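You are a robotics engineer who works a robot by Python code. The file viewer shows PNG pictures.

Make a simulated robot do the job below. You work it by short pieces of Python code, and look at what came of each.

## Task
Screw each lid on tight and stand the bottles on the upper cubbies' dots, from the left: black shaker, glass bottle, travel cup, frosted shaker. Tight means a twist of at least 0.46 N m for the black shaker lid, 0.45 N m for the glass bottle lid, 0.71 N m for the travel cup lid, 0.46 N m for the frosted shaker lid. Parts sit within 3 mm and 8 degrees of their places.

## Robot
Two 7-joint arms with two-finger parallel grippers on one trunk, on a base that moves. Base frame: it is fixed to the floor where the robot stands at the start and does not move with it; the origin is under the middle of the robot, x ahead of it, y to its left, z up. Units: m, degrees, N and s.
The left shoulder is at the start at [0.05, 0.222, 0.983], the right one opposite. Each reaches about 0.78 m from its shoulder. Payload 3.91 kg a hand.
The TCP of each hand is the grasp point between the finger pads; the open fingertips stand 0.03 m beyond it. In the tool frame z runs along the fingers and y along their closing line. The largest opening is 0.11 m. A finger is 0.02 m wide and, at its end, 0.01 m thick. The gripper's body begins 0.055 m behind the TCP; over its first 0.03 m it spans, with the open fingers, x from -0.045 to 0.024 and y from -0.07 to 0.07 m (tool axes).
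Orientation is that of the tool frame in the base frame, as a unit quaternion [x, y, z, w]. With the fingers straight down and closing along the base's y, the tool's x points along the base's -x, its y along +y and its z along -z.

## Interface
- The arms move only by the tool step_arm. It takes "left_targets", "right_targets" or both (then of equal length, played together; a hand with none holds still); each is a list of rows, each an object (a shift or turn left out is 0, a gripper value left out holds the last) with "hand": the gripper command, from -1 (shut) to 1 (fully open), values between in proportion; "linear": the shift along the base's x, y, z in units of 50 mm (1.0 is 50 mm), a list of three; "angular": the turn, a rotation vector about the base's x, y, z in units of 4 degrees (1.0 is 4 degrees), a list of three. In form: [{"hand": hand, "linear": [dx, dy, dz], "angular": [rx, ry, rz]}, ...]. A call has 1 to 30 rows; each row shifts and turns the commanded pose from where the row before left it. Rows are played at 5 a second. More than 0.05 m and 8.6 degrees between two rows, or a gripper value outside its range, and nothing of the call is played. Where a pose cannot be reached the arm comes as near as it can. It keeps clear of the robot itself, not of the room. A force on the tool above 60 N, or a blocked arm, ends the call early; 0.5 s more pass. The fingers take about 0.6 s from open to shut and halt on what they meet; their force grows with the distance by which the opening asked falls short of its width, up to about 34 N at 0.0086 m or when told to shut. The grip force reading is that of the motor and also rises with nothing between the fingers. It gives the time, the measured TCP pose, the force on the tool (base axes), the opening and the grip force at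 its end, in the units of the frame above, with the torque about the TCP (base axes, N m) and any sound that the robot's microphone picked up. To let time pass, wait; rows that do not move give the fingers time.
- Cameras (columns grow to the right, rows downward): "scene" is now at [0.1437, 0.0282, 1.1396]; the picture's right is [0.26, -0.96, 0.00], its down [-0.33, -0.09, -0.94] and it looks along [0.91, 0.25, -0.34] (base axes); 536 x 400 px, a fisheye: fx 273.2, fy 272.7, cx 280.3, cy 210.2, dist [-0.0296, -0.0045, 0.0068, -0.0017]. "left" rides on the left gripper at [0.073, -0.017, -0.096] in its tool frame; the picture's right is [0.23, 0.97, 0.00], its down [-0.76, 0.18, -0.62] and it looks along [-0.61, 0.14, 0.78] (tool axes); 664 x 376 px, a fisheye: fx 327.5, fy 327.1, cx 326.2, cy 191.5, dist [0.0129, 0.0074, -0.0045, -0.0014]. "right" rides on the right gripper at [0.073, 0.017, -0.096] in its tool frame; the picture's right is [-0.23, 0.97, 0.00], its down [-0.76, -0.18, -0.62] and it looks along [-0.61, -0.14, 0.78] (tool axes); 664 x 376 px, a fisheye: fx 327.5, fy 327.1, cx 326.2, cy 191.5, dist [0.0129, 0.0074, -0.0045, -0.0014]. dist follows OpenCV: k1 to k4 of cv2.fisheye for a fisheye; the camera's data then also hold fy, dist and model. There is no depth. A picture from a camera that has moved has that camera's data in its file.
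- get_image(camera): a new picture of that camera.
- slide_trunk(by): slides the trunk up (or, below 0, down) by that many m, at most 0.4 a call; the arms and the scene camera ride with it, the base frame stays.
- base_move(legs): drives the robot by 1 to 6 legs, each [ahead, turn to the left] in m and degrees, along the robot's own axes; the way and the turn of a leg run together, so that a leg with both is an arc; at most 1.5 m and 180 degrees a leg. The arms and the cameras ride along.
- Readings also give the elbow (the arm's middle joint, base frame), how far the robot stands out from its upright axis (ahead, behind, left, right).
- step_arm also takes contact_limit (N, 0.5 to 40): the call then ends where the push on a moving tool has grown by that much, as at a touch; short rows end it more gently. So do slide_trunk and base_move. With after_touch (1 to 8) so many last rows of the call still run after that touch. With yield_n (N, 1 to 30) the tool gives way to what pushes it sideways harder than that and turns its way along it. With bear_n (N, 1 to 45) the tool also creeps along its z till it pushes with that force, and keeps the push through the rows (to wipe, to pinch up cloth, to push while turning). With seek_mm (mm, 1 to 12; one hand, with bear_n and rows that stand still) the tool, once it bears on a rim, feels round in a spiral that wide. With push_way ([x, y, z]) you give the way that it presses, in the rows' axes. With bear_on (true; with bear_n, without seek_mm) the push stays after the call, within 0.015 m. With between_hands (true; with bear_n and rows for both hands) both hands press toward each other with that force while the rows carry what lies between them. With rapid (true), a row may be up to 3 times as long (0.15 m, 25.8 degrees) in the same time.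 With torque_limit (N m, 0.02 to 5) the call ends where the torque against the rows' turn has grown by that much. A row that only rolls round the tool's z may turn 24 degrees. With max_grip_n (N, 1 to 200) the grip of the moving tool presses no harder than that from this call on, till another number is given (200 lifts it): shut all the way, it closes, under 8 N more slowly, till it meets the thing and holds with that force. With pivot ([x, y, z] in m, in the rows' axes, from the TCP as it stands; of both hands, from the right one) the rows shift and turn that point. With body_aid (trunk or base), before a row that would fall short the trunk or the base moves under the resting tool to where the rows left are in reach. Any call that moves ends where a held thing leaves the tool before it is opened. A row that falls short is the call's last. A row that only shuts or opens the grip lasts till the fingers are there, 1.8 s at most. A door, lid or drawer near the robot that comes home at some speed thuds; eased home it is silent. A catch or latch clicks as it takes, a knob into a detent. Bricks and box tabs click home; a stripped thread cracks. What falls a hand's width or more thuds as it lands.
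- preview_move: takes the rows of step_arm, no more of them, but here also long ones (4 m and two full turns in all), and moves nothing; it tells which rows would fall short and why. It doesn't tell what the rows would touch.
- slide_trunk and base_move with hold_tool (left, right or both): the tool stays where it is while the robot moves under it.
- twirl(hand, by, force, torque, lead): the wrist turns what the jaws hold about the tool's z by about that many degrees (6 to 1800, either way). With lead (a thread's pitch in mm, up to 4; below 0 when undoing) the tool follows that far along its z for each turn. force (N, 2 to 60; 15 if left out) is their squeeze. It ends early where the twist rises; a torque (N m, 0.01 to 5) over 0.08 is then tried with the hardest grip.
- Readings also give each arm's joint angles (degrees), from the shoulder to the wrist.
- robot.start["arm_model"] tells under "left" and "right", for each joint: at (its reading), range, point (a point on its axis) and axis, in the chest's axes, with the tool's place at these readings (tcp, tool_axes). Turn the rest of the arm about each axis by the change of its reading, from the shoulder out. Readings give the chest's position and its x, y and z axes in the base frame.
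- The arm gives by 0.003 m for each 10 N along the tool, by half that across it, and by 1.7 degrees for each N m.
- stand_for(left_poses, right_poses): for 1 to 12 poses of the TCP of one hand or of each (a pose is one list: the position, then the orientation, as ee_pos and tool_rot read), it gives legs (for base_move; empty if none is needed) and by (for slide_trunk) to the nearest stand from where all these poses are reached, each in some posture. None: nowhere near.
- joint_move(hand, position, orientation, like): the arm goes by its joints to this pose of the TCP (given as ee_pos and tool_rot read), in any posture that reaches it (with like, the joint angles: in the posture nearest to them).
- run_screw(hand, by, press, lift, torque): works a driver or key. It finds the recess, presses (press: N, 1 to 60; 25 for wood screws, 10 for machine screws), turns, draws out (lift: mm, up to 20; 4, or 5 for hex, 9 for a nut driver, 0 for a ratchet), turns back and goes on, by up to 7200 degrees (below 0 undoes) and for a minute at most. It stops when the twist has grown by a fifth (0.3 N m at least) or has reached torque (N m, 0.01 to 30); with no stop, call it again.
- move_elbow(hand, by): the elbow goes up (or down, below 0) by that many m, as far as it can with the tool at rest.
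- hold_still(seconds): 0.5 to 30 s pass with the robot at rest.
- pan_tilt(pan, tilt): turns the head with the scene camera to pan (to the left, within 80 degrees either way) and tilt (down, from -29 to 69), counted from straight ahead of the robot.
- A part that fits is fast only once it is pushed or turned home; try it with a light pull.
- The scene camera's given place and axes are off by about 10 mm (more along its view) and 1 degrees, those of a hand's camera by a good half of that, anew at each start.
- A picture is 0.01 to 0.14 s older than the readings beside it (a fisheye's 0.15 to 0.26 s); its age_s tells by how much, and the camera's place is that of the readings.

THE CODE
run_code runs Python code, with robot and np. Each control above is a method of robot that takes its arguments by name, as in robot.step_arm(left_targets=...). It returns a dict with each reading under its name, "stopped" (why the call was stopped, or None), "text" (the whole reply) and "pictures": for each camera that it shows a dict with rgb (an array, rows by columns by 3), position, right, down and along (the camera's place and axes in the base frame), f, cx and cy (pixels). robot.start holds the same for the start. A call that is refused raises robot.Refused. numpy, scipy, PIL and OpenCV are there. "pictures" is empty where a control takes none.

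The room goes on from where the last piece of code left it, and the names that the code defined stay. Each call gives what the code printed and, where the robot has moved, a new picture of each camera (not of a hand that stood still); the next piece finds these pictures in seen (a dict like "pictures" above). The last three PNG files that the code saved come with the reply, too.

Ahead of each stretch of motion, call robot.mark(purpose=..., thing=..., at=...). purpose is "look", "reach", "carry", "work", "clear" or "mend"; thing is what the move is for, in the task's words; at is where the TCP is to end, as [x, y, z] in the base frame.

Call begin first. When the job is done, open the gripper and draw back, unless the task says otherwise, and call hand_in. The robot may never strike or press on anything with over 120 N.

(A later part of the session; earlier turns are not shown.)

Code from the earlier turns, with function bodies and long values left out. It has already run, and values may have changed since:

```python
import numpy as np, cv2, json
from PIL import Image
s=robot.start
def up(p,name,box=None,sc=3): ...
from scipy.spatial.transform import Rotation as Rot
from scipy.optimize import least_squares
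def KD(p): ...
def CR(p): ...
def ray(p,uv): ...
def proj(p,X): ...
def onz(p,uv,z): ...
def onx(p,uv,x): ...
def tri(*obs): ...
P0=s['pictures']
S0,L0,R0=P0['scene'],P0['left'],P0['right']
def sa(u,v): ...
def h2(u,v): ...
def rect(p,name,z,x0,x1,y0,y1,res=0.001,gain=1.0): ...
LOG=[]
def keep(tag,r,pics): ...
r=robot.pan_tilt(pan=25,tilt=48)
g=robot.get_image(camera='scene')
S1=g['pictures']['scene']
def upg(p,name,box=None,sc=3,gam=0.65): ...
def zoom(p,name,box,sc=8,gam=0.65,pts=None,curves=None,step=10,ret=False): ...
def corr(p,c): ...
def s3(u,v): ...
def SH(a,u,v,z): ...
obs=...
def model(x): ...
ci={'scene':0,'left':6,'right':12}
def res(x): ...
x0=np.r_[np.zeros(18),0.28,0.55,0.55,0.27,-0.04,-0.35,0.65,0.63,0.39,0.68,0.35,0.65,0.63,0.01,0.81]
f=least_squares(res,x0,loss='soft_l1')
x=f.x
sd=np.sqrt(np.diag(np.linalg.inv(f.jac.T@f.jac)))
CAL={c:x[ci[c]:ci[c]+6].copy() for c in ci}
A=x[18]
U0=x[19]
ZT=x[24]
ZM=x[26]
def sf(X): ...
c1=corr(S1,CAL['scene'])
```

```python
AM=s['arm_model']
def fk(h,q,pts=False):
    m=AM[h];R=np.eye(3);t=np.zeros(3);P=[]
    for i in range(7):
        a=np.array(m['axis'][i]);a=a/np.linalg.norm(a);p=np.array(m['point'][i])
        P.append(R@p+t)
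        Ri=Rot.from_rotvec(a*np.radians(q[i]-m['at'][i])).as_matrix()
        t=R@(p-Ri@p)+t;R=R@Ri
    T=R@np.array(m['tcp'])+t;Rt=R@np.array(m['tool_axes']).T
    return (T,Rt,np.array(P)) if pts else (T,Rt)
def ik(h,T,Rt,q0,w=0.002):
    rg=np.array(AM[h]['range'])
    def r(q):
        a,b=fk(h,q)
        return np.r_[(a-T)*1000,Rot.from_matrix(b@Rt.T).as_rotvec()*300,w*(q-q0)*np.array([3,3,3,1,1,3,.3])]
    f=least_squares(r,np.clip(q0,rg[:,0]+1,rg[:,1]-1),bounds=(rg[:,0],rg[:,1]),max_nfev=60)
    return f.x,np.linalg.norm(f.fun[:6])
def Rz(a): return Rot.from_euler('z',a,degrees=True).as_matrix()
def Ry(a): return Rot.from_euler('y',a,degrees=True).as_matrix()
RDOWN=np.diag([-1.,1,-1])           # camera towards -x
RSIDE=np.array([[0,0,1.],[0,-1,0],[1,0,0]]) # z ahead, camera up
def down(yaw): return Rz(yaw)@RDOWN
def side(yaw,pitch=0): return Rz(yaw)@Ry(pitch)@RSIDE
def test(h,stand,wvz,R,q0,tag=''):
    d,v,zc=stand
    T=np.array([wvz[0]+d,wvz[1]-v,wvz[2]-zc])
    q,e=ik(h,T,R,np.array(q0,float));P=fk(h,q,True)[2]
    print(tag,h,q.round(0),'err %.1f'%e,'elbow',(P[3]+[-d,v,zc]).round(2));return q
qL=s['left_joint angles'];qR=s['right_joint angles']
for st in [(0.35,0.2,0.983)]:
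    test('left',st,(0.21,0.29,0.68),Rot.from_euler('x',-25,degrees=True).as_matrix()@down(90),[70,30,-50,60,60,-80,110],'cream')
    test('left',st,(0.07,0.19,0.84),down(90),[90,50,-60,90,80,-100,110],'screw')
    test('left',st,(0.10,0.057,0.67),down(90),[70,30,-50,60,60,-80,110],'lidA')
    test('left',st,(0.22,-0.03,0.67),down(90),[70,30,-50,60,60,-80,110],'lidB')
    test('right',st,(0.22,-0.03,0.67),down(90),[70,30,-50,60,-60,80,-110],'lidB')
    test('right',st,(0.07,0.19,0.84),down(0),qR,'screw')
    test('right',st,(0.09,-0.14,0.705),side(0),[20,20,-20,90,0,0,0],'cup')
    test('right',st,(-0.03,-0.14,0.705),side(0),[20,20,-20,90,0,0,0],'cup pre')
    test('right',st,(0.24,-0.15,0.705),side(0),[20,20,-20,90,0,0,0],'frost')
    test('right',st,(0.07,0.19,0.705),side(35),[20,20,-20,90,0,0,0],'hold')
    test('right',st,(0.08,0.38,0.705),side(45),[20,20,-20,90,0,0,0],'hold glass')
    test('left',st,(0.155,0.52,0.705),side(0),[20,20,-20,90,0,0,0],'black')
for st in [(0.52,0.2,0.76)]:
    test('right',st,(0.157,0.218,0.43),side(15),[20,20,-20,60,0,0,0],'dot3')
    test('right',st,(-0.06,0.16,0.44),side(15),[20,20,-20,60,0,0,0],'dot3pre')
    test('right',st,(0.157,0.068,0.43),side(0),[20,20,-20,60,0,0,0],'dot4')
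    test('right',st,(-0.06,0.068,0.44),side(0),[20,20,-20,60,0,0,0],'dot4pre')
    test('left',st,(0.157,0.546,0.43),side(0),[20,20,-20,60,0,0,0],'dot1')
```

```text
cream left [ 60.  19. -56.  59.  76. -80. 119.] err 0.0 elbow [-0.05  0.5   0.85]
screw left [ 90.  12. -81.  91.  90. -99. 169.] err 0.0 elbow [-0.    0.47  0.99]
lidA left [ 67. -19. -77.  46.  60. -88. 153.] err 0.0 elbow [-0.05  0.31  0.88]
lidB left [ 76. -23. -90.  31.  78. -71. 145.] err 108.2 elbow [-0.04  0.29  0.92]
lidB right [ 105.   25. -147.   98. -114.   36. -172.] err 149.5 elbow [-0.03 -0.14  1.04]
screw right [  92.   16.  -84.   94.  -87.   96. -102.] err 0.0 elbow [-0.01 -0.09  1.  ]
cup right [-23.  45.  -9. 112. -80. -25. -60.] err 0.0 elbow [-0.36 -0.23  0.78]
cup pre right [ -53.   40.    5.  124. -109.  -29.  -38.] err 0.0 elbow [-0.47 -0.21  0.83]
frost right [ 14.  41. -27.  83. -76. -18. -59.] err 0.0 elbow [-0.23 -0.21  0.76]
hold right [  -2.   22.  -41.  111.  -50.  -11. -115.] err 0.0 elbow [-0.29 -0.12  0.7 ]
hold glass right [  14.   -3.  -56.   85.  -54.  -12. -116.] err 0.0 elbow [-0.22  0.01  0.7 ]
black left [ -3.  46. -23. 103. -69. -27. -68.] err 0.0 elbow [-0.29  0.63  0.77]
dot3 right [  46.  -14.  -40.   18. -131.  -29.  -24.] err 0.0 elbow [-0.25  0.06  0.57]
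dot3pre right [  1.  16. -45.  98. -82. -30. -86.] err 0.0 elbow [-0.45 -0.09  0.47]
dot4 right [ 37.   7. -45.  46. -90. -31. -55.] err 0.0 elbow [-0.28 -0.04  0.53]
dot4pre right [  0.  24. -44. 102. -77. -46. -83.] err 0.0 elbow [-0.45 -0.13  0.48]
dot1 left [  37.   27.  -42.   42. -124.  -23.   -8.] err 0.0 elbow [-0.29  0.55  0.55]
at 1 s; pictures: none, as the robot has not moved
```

```python
def W(w,v,z): return SH(A,U0+w,v,z)
def snap(tag,r,cams=('scene','left','right')):
    out={}
    for c in cams: out[c]=robot.get_image(camera=c)['pictures'][c]
    keep(tag,r,out); return out
def brief(r):
    print('stopped:',r['stopped'])
    print(r['text'])
tgt=W(-0.35,0.2,0)[:2]; cur=np.array([-0.0008,-0.0034])
def endpose(p,legs):
    x,y,h=p
    for l,a in legs:
        a_=np.radians(a); c=l*np.sinc(a_/2/np.pi)
        x+=c*np.cos(np.radians(h)+a_/2);y+=c*np.sin(np.radians(h)+a_/2);h+=a
    return np.array([x,y,h])
AD=np.degrees(A)
f=least_squares(lambda z:endpose([*cur,0],[[0.04,z[0]],[z[1],0],[0.03,AD-z[0]]])[:2]-tgt,[60,0.2]);print(f.x)
robot.mark(purpose='reach',thing='travel cup lid',at=list(W(0.21,0.29,0.68)))
r=robot.base_move(legs=[[0.04,float(f.x[0])],[float(f.x[1]),0],[0.03,float(AD-f.x[0])]])
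brief(r); P2=snap('stand',r)
upg(P2['scene'],'a.png',None,3);upg(P2['left'],'b.png',None,2);upg(P2['right'],'c.png',None,2)
```

```text
[64.6798  0.2284]
stopped: None
time: 8.3
left_ee_pos: [0.4207, 0.6724, 0.9376]
left_tool_rot: [-0.117, 0.993, 0.0, 0.0]
left_force: [0.6, 0.2, -0.4]
left_wrist_torque: [0.0, -0.01, 0.03]
left_gripper_width: 0.1101
left_grasp_force: 0.0
left_joint angles: [96.6, 74.5, -68.5, 111.0, 102.5, -115.2, 39.6]
left_elbow: [0.1787, 0.7681, 1.0017]
right_ee_pos: [0.5582, 0.274, 0.9631]
right_tool_rot: [-0.116, 0.993, 0.0, 0.001]
right_force: [0.3, -0.7, -0.7]
right_wrist_torque: [-0.03, 0.02, 0.01]
right_gripper_width: 0.1098
right_grasp_force: 0.0
right_joint angles: [106.7, 24.7, -78.3, 97.2, -72.0, 106.1, -103.4]
right_elbow: [0.5375, -0.0008, 1.0689]
trunk travel left (down, up): [-0.225, 0.257]
robot x, y, heading: [0.156, 0.2457, 13.6]
stands out: [0.443, 0.293, 0.569, 0.391]
chest position: [0.1556, 0.247, 0.9826]
chest axes: [[0.9728, 0.2315, -0.0001], [-0.2315, 0.9728, 0.0], [0.0001, 0.0, 1.0]]
head pan, tilt: [24.9, 47.9]
at 8 s; pictures: scene, right, left, a.png, b.png, c.png
```

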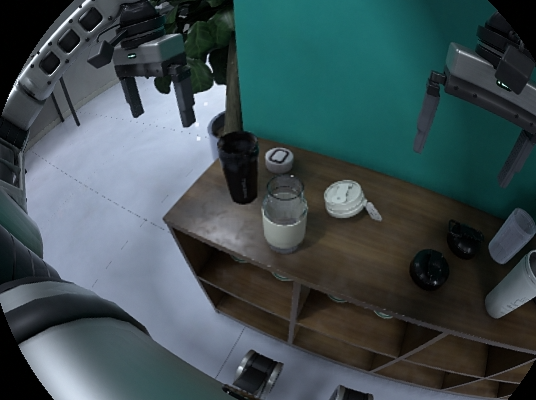

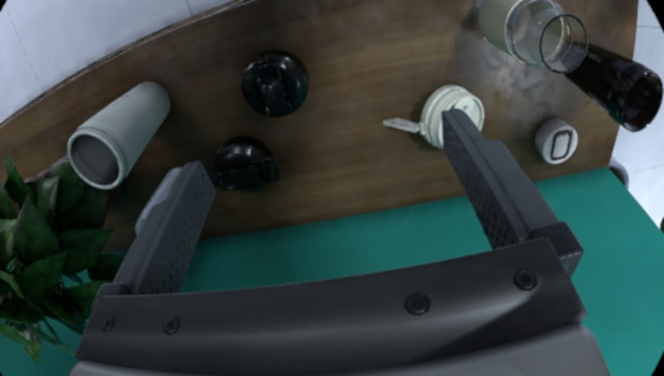

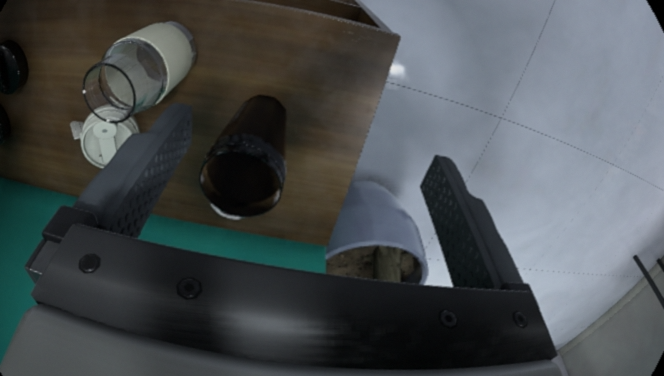

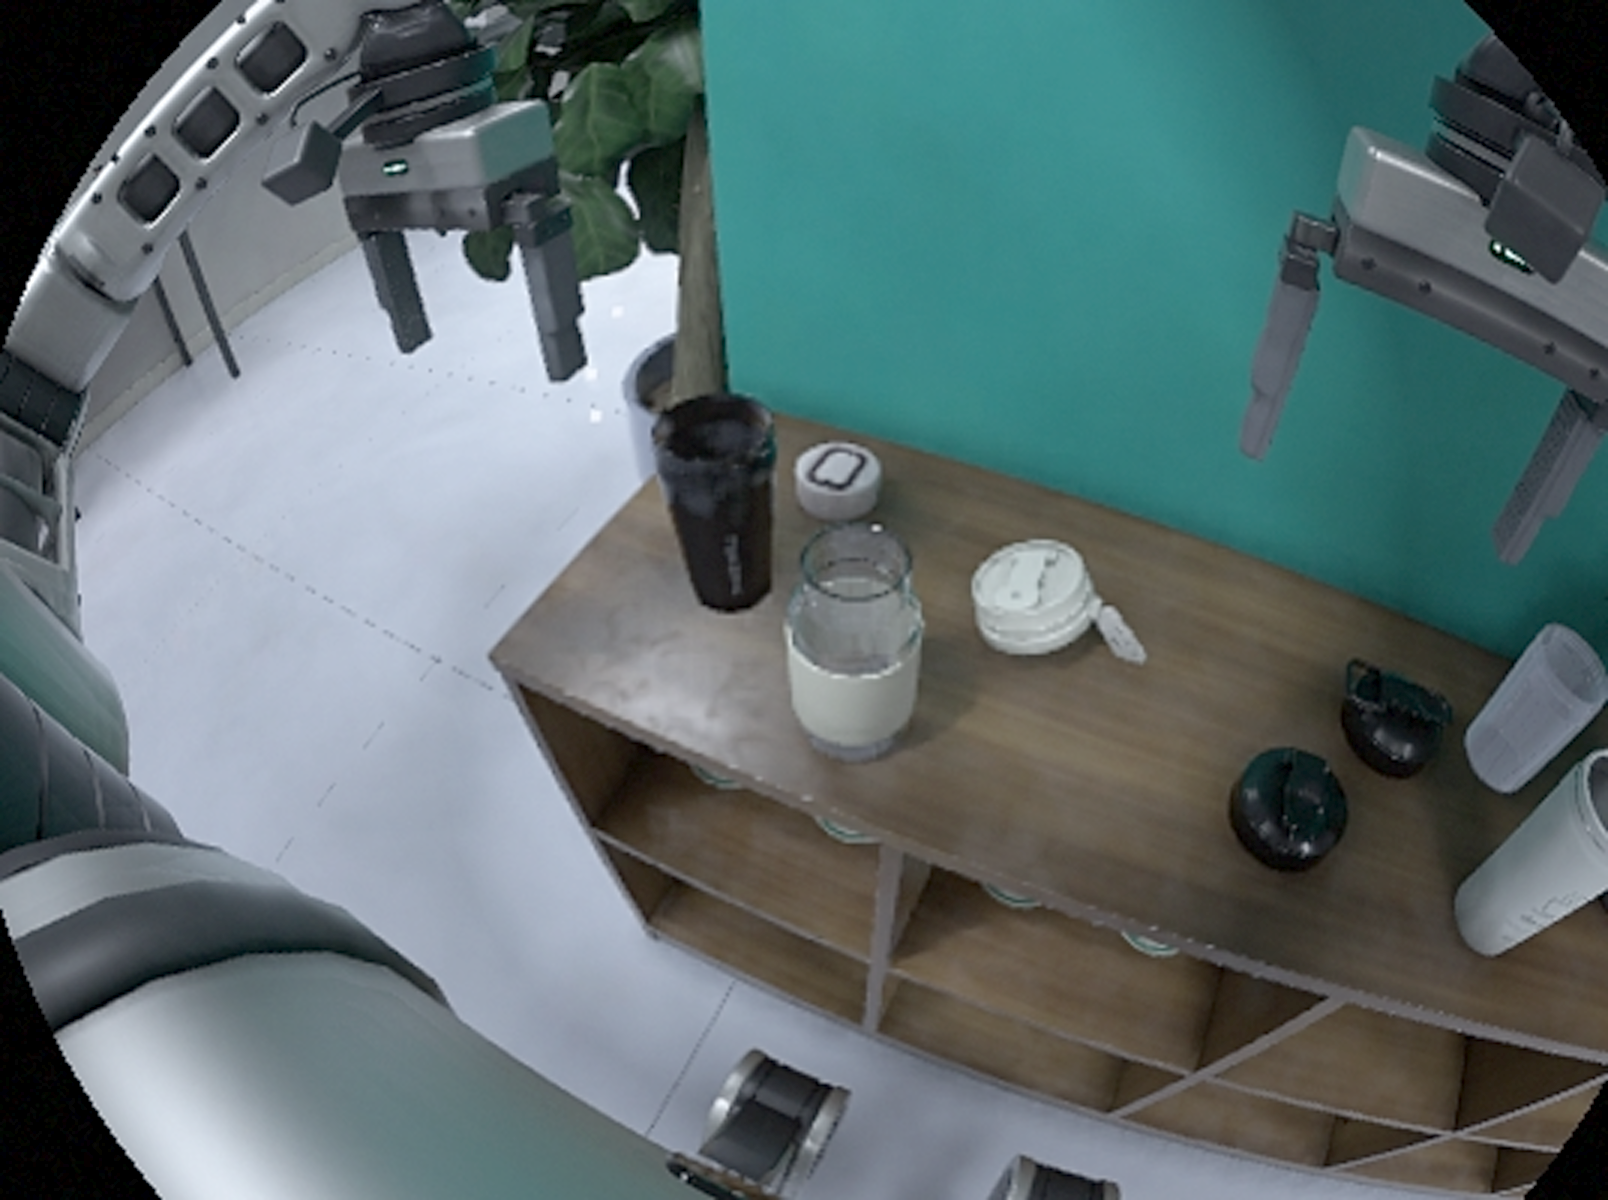

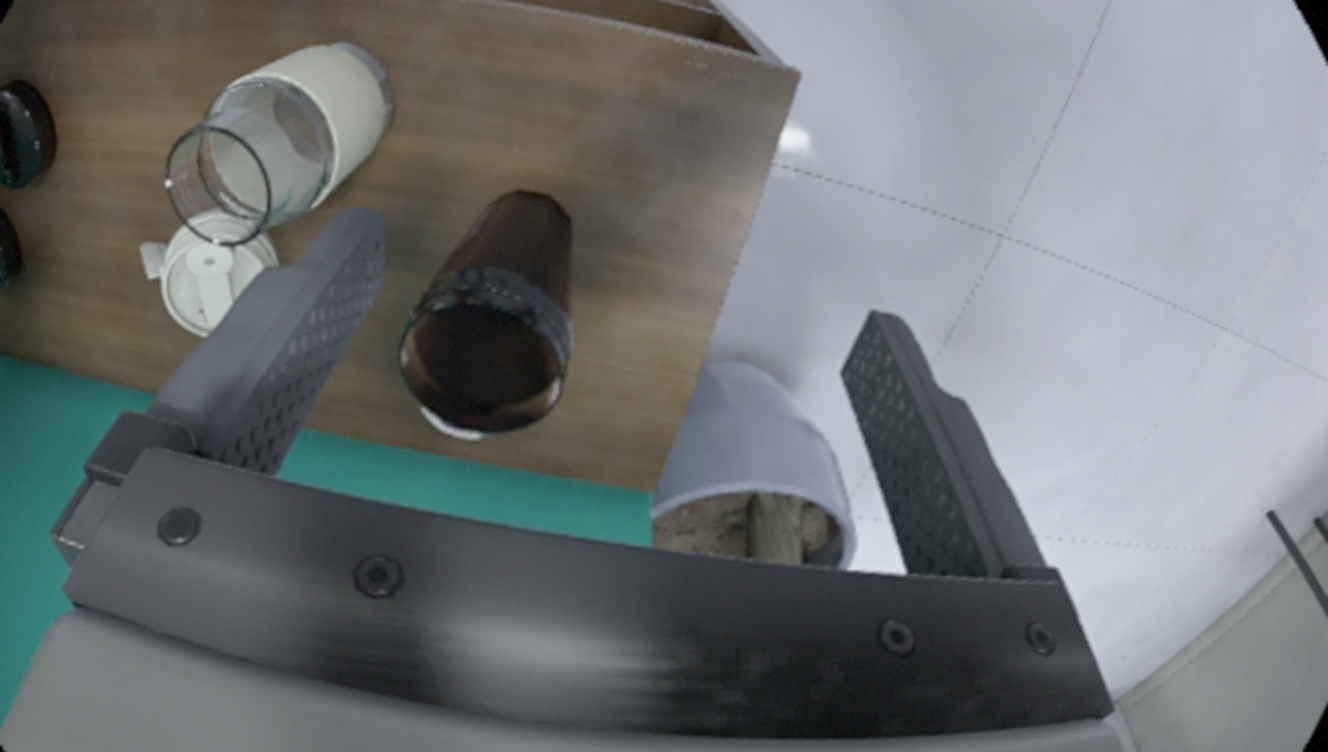

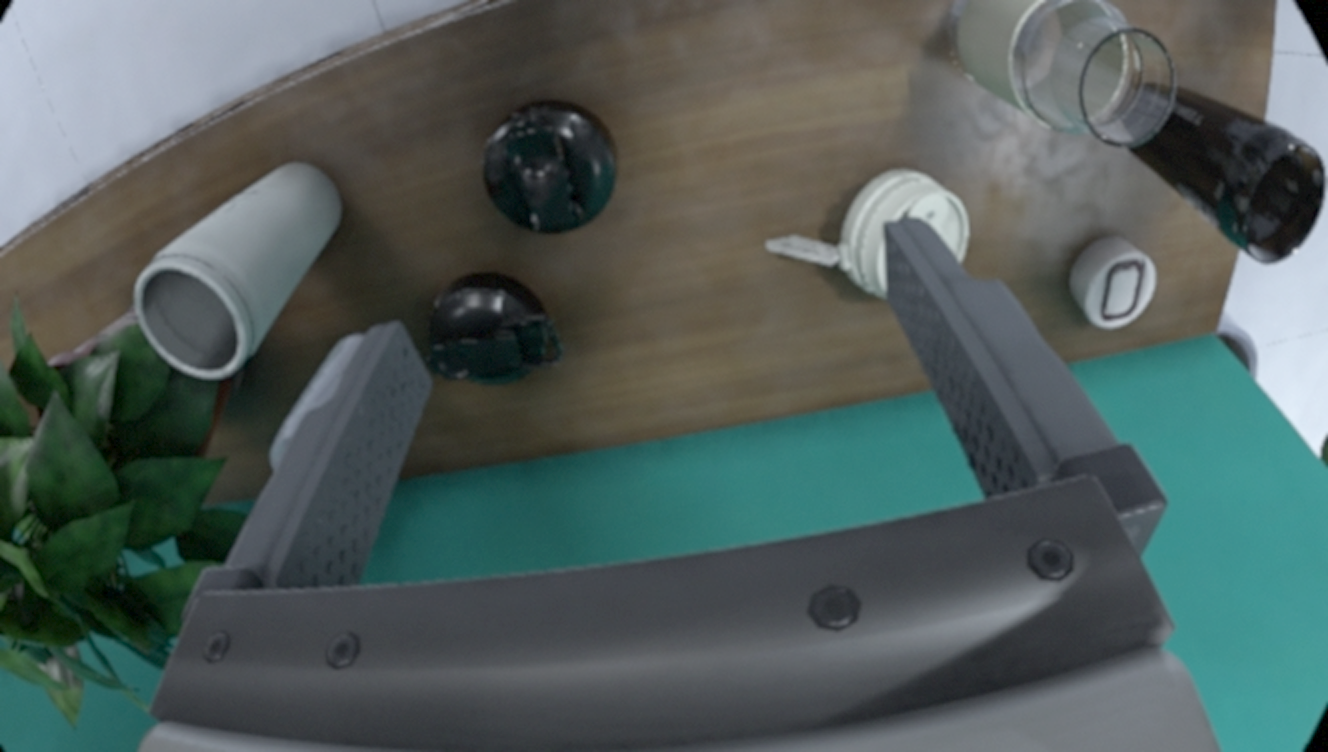

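```python
robot.mark(purpose='look',thing='bottles and lids',at=list(r['left_ee_pos']))
r=robot.pan_tilt(pan=0,tilt=45)
P3=snap('head0',r,('scene',))
upg(P3['scene'],'a.png',None,3)
zoom(P2['right'],'b.png',(40,20,340,220),5,gam=0.55)
zoom(P2['left'],'c.png',(50,0,330,230),5,gam=0.55)
```

```text
at 10 s; pictures: scene, a.png, b.png, c.png
```

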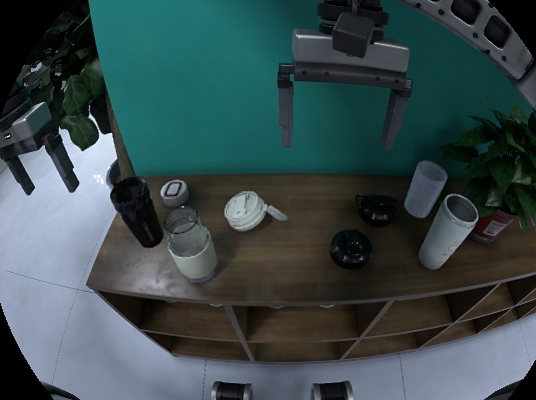

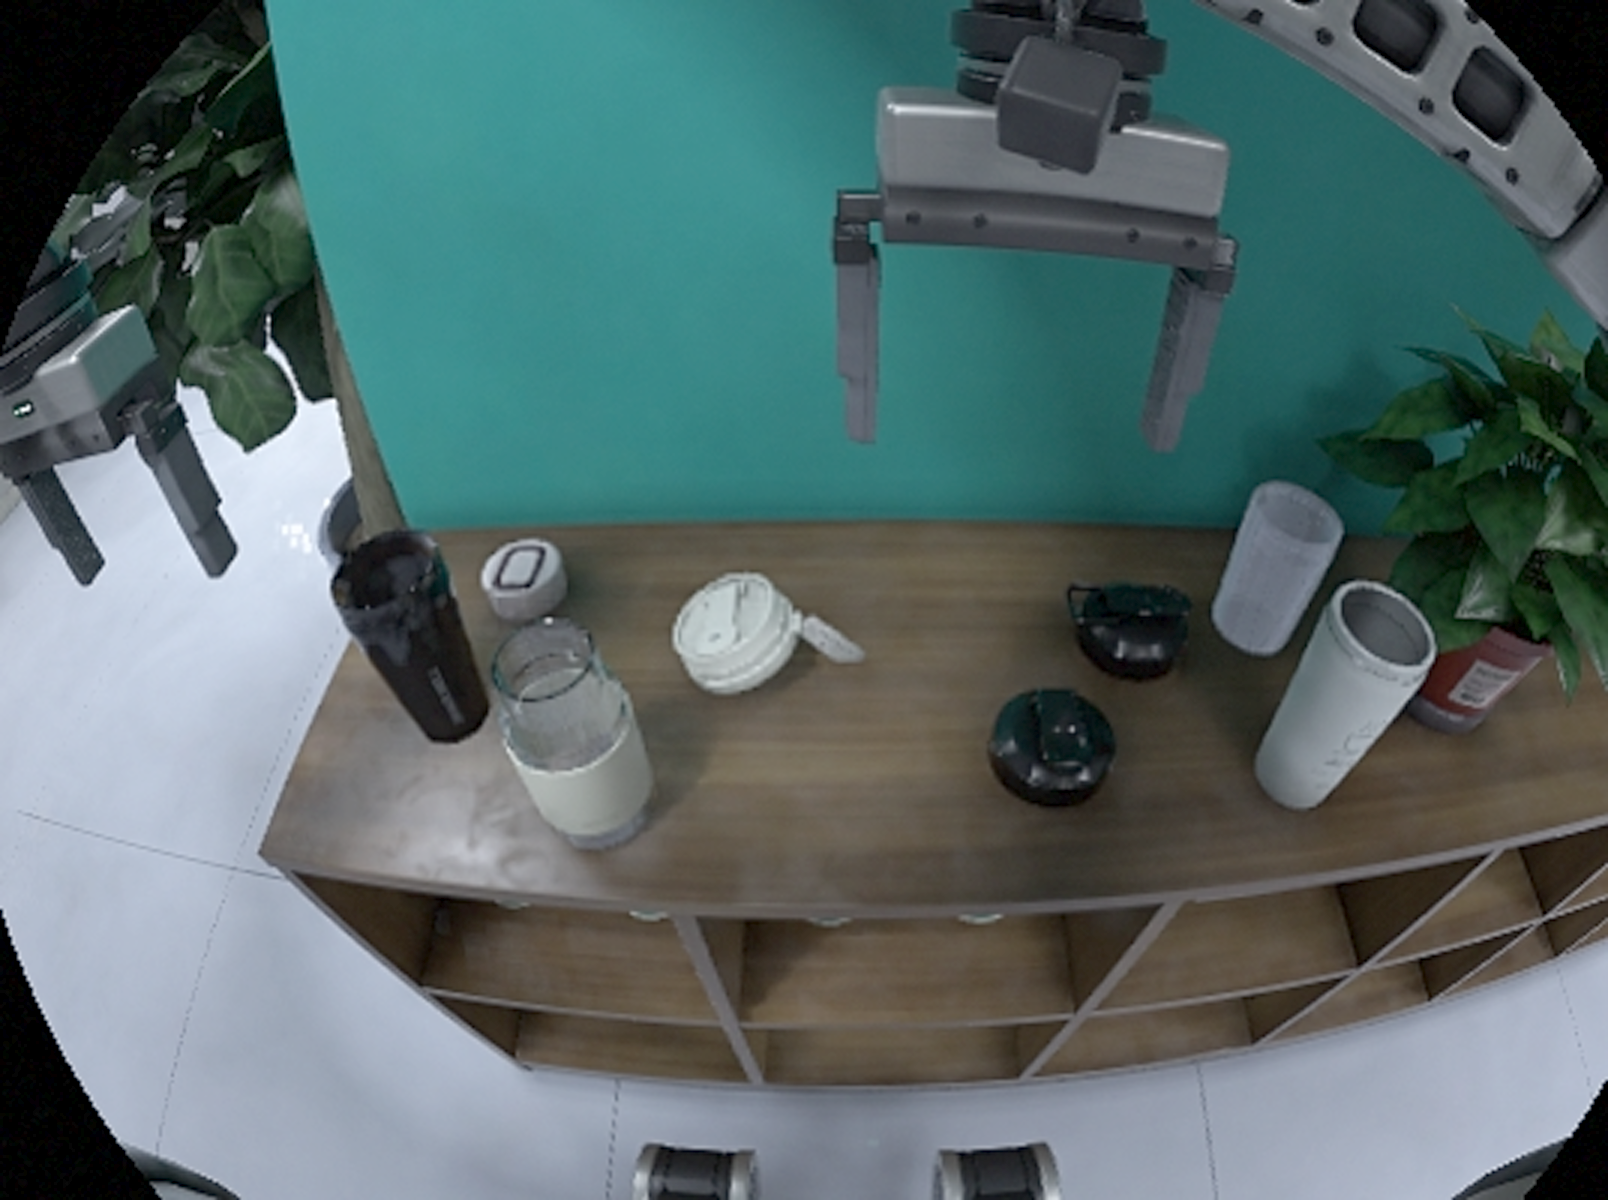

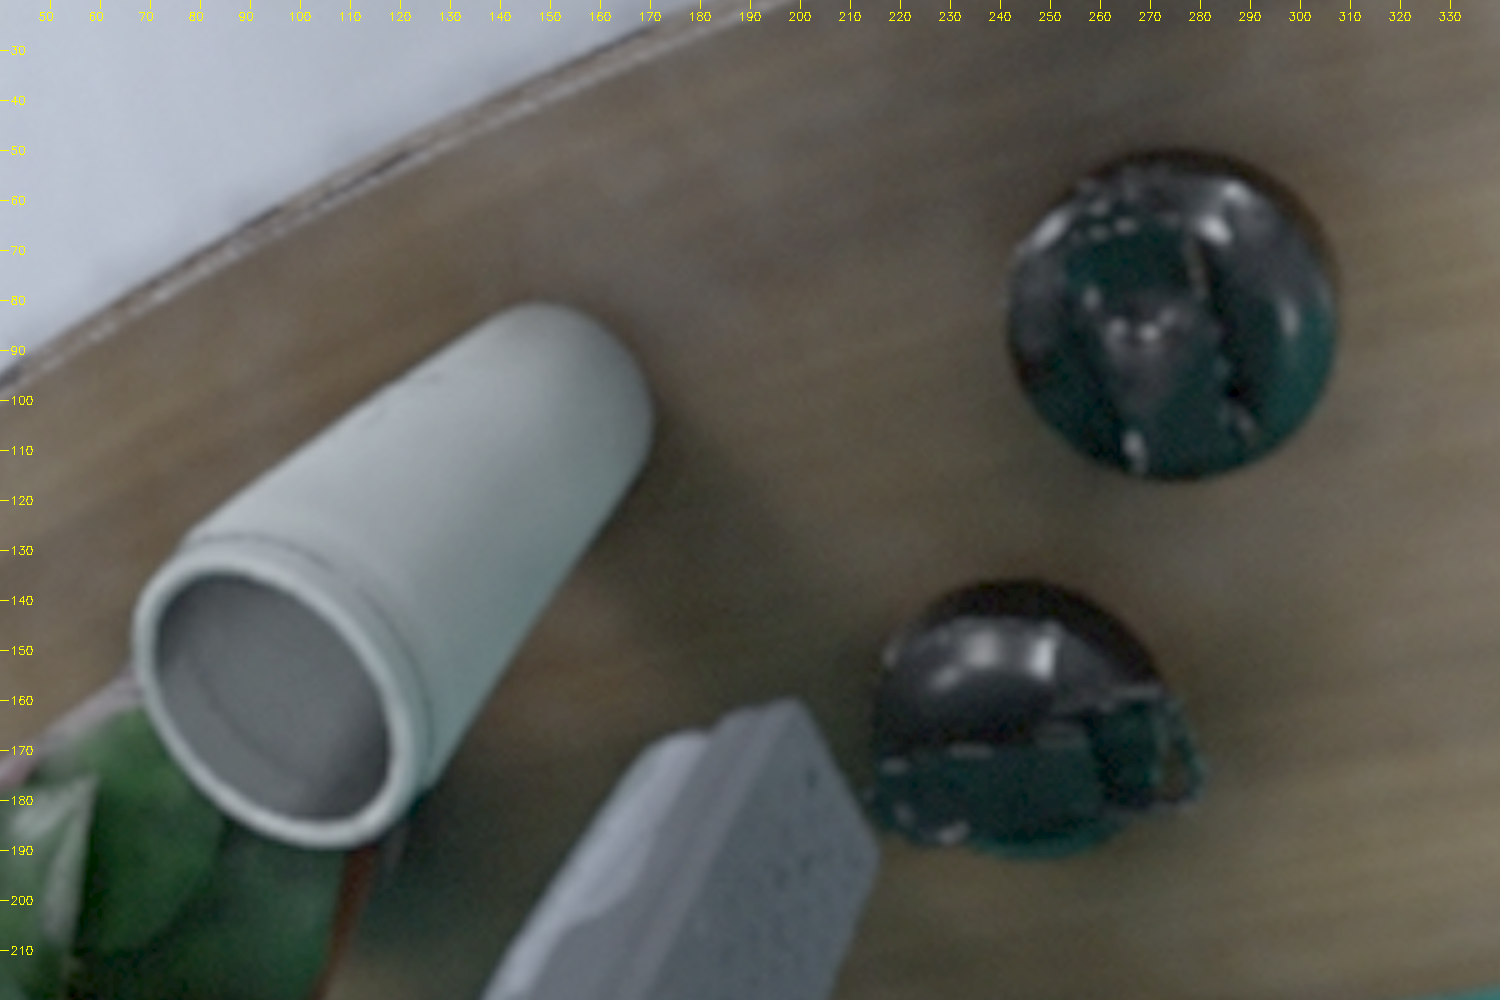

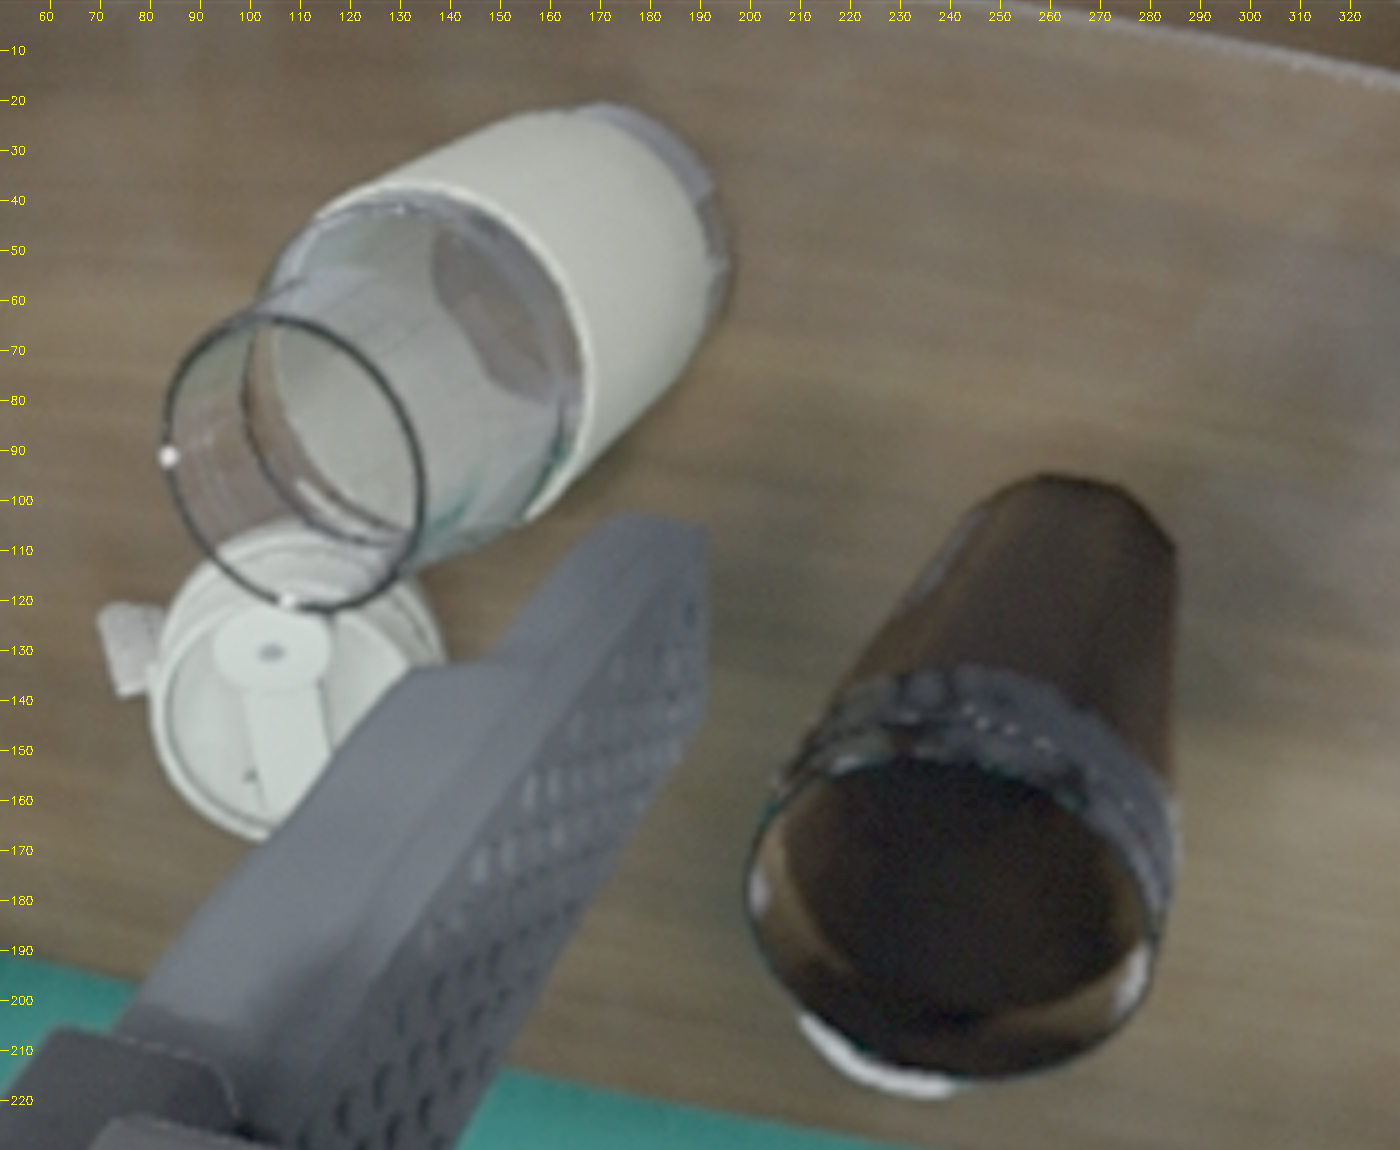

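```python
V={'S0':('scene',S0),'S1':('scene',S1),'L0':('left',L0),'R0':('right',R0),'S2':('scene',P2['scene']),'L2':('left',P2['left']),'R2':('right',P2['right']),'S3':('scene',P3['scene'])}
PR={};PRI={}
def par(n,v,sig=None,mu=None):
    PR[n]=np.atleast_1d(np.array(v,float))
    if sig is not None: PRI[n]=(np.array(PR[n] if mu is None else mu,float).copy(),np.array(sig,float))
for c,k in(('scene',1),('left',.6),('right',.6)): par(c,CAL[c],np.r_[[0.012*k]*3,[0.007*k]*3],np.zeros(6))
def addview(n,cam,p):
    V[n]=(cam,p); par('v_'+n,np.zeros(6),np.r_[[0.0012]*3,[0.0006]*3])
for n,(c,p) in list(V.items()): addview(n,c,p)
for n,v in zip('a u0 vl v1 v2 v3 zt zu zm'.split(),x[18:27]): par(n,v,0.1)
par('dep',0.39,0.1)
def cam(n,P=None):
    P=P or PR;c,p=V[n];return corr(p,P[c]+P['v_'+n])
def SW(P,w,v,z):
    w,v,z=np.broadcast_arrays(np.array(w,float).squeeze(),np.array(v,float).squeeze(),np.array(z,float).squeeze())
    a=P['a'][0];u=P['u0'][0]+w
    return np.stack([np.cos(a)*u-np.sin(a)*v,np.sin(a)*u+np.cos(a)*v,z],-1)
PT={'c0':lambda P:SW(P,0,P['vl'],P['zt']),'cb':lambda P:SW(P,P['dep'],P['vl'],P['zt'])}
for i in '123':
    PT['t'+i]=lambda P,i=i:SW(P,0,P['v'+i],P['zu']);PT['m'+i]=lambda P,i=i:SW(P,0,P['v'+i],P['zm'])
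def freept(n,X): par(n,X,0.2);PT[n]=lambda P,n=n:P[n][:3]
freept('strap',x[27:30]);freept('cuptop',x[30:33]);freept('glasstop',W(.08,.38,.8));freept('blacktop',W(.155,.52,.8));freept('slidtop',W(.28,.477,.665))
OBS=[] # (view,kind,name,uv,sigma)
nm={id(S0):'S0',id(S1):'S1',id(L0):'L0',id(R0):'R0'}
for c,p,n,uv in obs:
    if n[1]!='f': OBS.append((nm[id(p)],'p',n,np.array(uv,float),1.0))
def addp(v,f,sig=1.0,**k):
    for n,uv in k.items(): OBS.append((v,'p',n,np.array(f(*uv) if f else uv,float),sig))
addp('S2',s3,c0=(489,656),t1=(892,849),t2=(1343,999),m1=(881,963),m2=(1208,1075),glasstop=(857,562),slidtop=(837,468),strap=(1145,660),blacktop=(714,425))
addp('S3',s3,c0=(260,852),t1=(683,914),t2=(1175,902),t3=(1497,851),m1=(733,1025),m2=(1083,1017),m3=(1363,968),strap=(865,657),cuptop=(1383,626),glasstop=(544,660),blacktop=(387,570),slidtop=(520,565))
addp('L2',h2,c0=(801,73),cb=(651,492));addp('L2',None,glasstop=(109,92.7),blacktop=(240,183))
addp('R2',h2,strap=(766,245),glasstop=(1128,87),slidtop=(1123,290),cb=(1217,333));addp('R2',None,cuptop=(95,160))
CV={}
def sdist(c,uv):
    a=c[:-1];d=c[1:]-a;L2=(d**2).sum(1)+1e-12
    e=uv[:,None]-a[None];t=np.clip((e*d).sum(2)/L2,0,1)
    D=((e-t[...,None]*d)**2).sum(2);i=D.argmin(1);k=np.arange(len(uv))
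    return (e[k,i,0]*d[i,1]-e[k,i,1]*d[i,0])/np.sqrt(L2[i])
def resid(P,O,split=False):
    cams={};out=[]
    for v,k,n,uv,sg in O:
        if v not in cams: cams[v]=cam(v,P)
        if k=='p': out.append((proj(cams[v],PT[n](P))-uv)/sg)
        else: out.append(sdist(proj(cams[v],CV[n](P,cams[v])),uv)/sg)
    return out if split else np.concatenate(out)
class Spy(dict):
    def __init__(s,d): super().__init__(d);s.used=set()
    def __getitem__(s,k): s.used.add(k);return dict.__getitem__(s,k)
SD={}
def solve(free=None,O=None,iters=12,show=True):
    O=OBS if O is None else O
    dep=[]
    for o in O:
        sp=Spy(PR);resid(sp,[o]);dep.append(sp.used)
    allu=set().union(*dep)
    names=[n for n in PR if n in allu and (free is None or n in free)]
    O=[o for o,d in zip(O,dep) if d&set(names)];dep=[d for d in dep if d&set(names)]
    idx=np.cumsum([0]+[len(PR[n]) for n in names])
    for it in range(iters):
        rs=resid(PR,O,True);off=np.cumsum([0]+[len(a) for a in rs]);r0=np.concatenate(rs)
        J=np.zeros((len(r0),idx[-1]))
        for ni,n in enumerate(names):
            ks=[k for k,d in enumerate(dep) if n in d];sub=[O[k] for k in ks]
            for j in range(len(PR[n])):
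                P=dict(PR);P[n]=PR[n].copy();P[n][j]+=1e-6
                for k,a in zip(ks,resid(P,sub,True)): J[off[k]:off[k+1],idx[ni]+j]=(a-rs[k])/1e-6
        J[np.abs(J).max(1)>1e5]=0
        w=1/(1+(r0/1.5)**2) if it>1 else 1/np.sqrt(1+(r0/1.5)**2)
        H=J.T@(w[:,None]*J);g=J.T@(w*r0)
        for ni,n in enumerate(names):
            if n in PRI:
                mu,sg=PRI[n];iv=np.ones(len(PR[n]))/sg**2;sl=np.arange(idx[ni],idx[ni+1])
                H[sl,sl]+=iv;g[sl]+=iv*(PR[n]-mu)
        dx=-np.linalg.solve(H+1e-6*np.eye(len(g)),g)
        for ni,n in enumerate(names): PR[n]=PR[n]+dx[idx[ni]:idx[ni+1]]
        if np.abs(dx).max()<3e-5 and it>2:break
    sd=np.sqrt(np.diag(np.linalg.inv(H+1e-6*np.eye(len(g)))))
    for ni,n in enumerate(names):
        SD[n]=sd[idx[ni]:idx[ni+1]]
        if show is True and not n.startswith('v_') or (isinstance(show,(list,tuple)) and n in show): print(n,PR[n],'+-',(SD[n]*1000).round(1))
    print('rms',np.sqrt(np.mean(np.minimum(r0**2,9))).round(2),len(r0))
solve()
for o,e in zip(OBS,resid(PR,OBS,True)):
    if np.abs(e).max()>1.5: print(o[0],o[2],e.round(1))
```

```text
scene [-0.0165 -0.0034  0.0015  0.0022  0.0012 -0.0098] +- [3.9 3.6 2.5 3.  2.9 2.4]
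left [-0.0059  0.0053 -0.0002  0.0026  0.0016  0.0002] +- [3.9 3.7 3.2 2.7 2.7 2.6]
right [-0.0054 -0.001   0.0011  0.0002 -0.0018  0.0006] +- [4.2 3.9 2.9 2.7 2.8 2.6]
a [0.2328] +- [3.2]
u0 [0.5503] +- [2.9]
vl [0.6513] +- [3.3]
v1 [0.3065] +- [2.6]
v2 [-0.0235] +- [3.]
v3 [-0.3561] +- [4.3]
zt [0.6335] +- [3.7]
zu [0.6105] +- [3.2]
zm [0.3507] +- [4.5]
dep [0.382] +- [3.2]
strap [0.6891 0.3548 0.642 ] +- [3.8 2.9 4.1]
cuptop [0.649  0.0128 0.795 ] +- [3.3 2.9 3. ]
glasstop [0.5208 0.5026 0.7814] +- [2.7 2.6 3. ]
blacktop [0.5615 0.6541 0.7858] +- [3.5 2.9 3.7]
slidtop [0.6991 0.6587 0.6662] +- [6.  6.8 7.4]
rms 0.62 122
L0 t2 [-1.9 -0. ]
R0 m3 [-0.7  2.2]
S2 m2 [-2.8  0.7]
at 10 s; pictures: none, as the robot has not moved
```

```python
def TOOL(r,h): return np.array(r[h+'_ee_pos']),Rot.from_quat(r[h+'_tool_rot']).as_matrix()
RD={'S0':s,'S1':s,'L0':s,'R0':s,'S2':r,'L2':r,'R2':r,'S3':r}
def tips(v,h):
    T,R=TOOL(RD[v],h);w=RD[v][h+'_gripper_width']/2
    return np.array([T+R@[a,b*w,0.03] for a in(.01,-.01) for b in(-1,1)])
def sheet(ims,name,cols=2):
    h=max(i.shape[0] for i in ims);w=max(i.shape[1] for i in ims)
    rows=(len(ims)+cols-1)//cols;o=np.zeros((rows*(h+4),cols*(w+4),3),np.uint8)
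    for k,i in enumerate(ims): o[(k//cols)*(h+4):(k//cols)*(h+4)+i.shape[0],(k%cols)*(w+4):(k%cols)*(w+4)+i.shape[1]]=i
    Image.fromarray(o).save(name)
sheet([zoom(V['L0'][1],None,(150,90,220,160),10,0.5,proj(cam('L0'),tips('L0','left')),ret=True),zoom(V['L2'][1],None,(400,140,470,210),10,0.5,proj(cam('L2'),tips('L2','left')),ret=True),
 zoom(V['R2'][1],None,(165,145,235,215),10,0.5,proj(cam('R2'),tips('R2','right')),ret=True),zoom(V['R2'][1],None,(420,95,490,165),10,0.5,proj(cam('R2'),tips('R2','right')),ret=True)],'a.png')
zoom(V['S3'][1],'b.png',(265,50,425,165),10,0.6,proj(cam('S3'),tips('S3','right')))
zoom(V['S2'][1],'c.png',(105,55,215,140),12,0.6,proj(cam('S2'),tips('S2','left')))
```

```text
at 10 s; pictures: a.png, b.png, c.png
```

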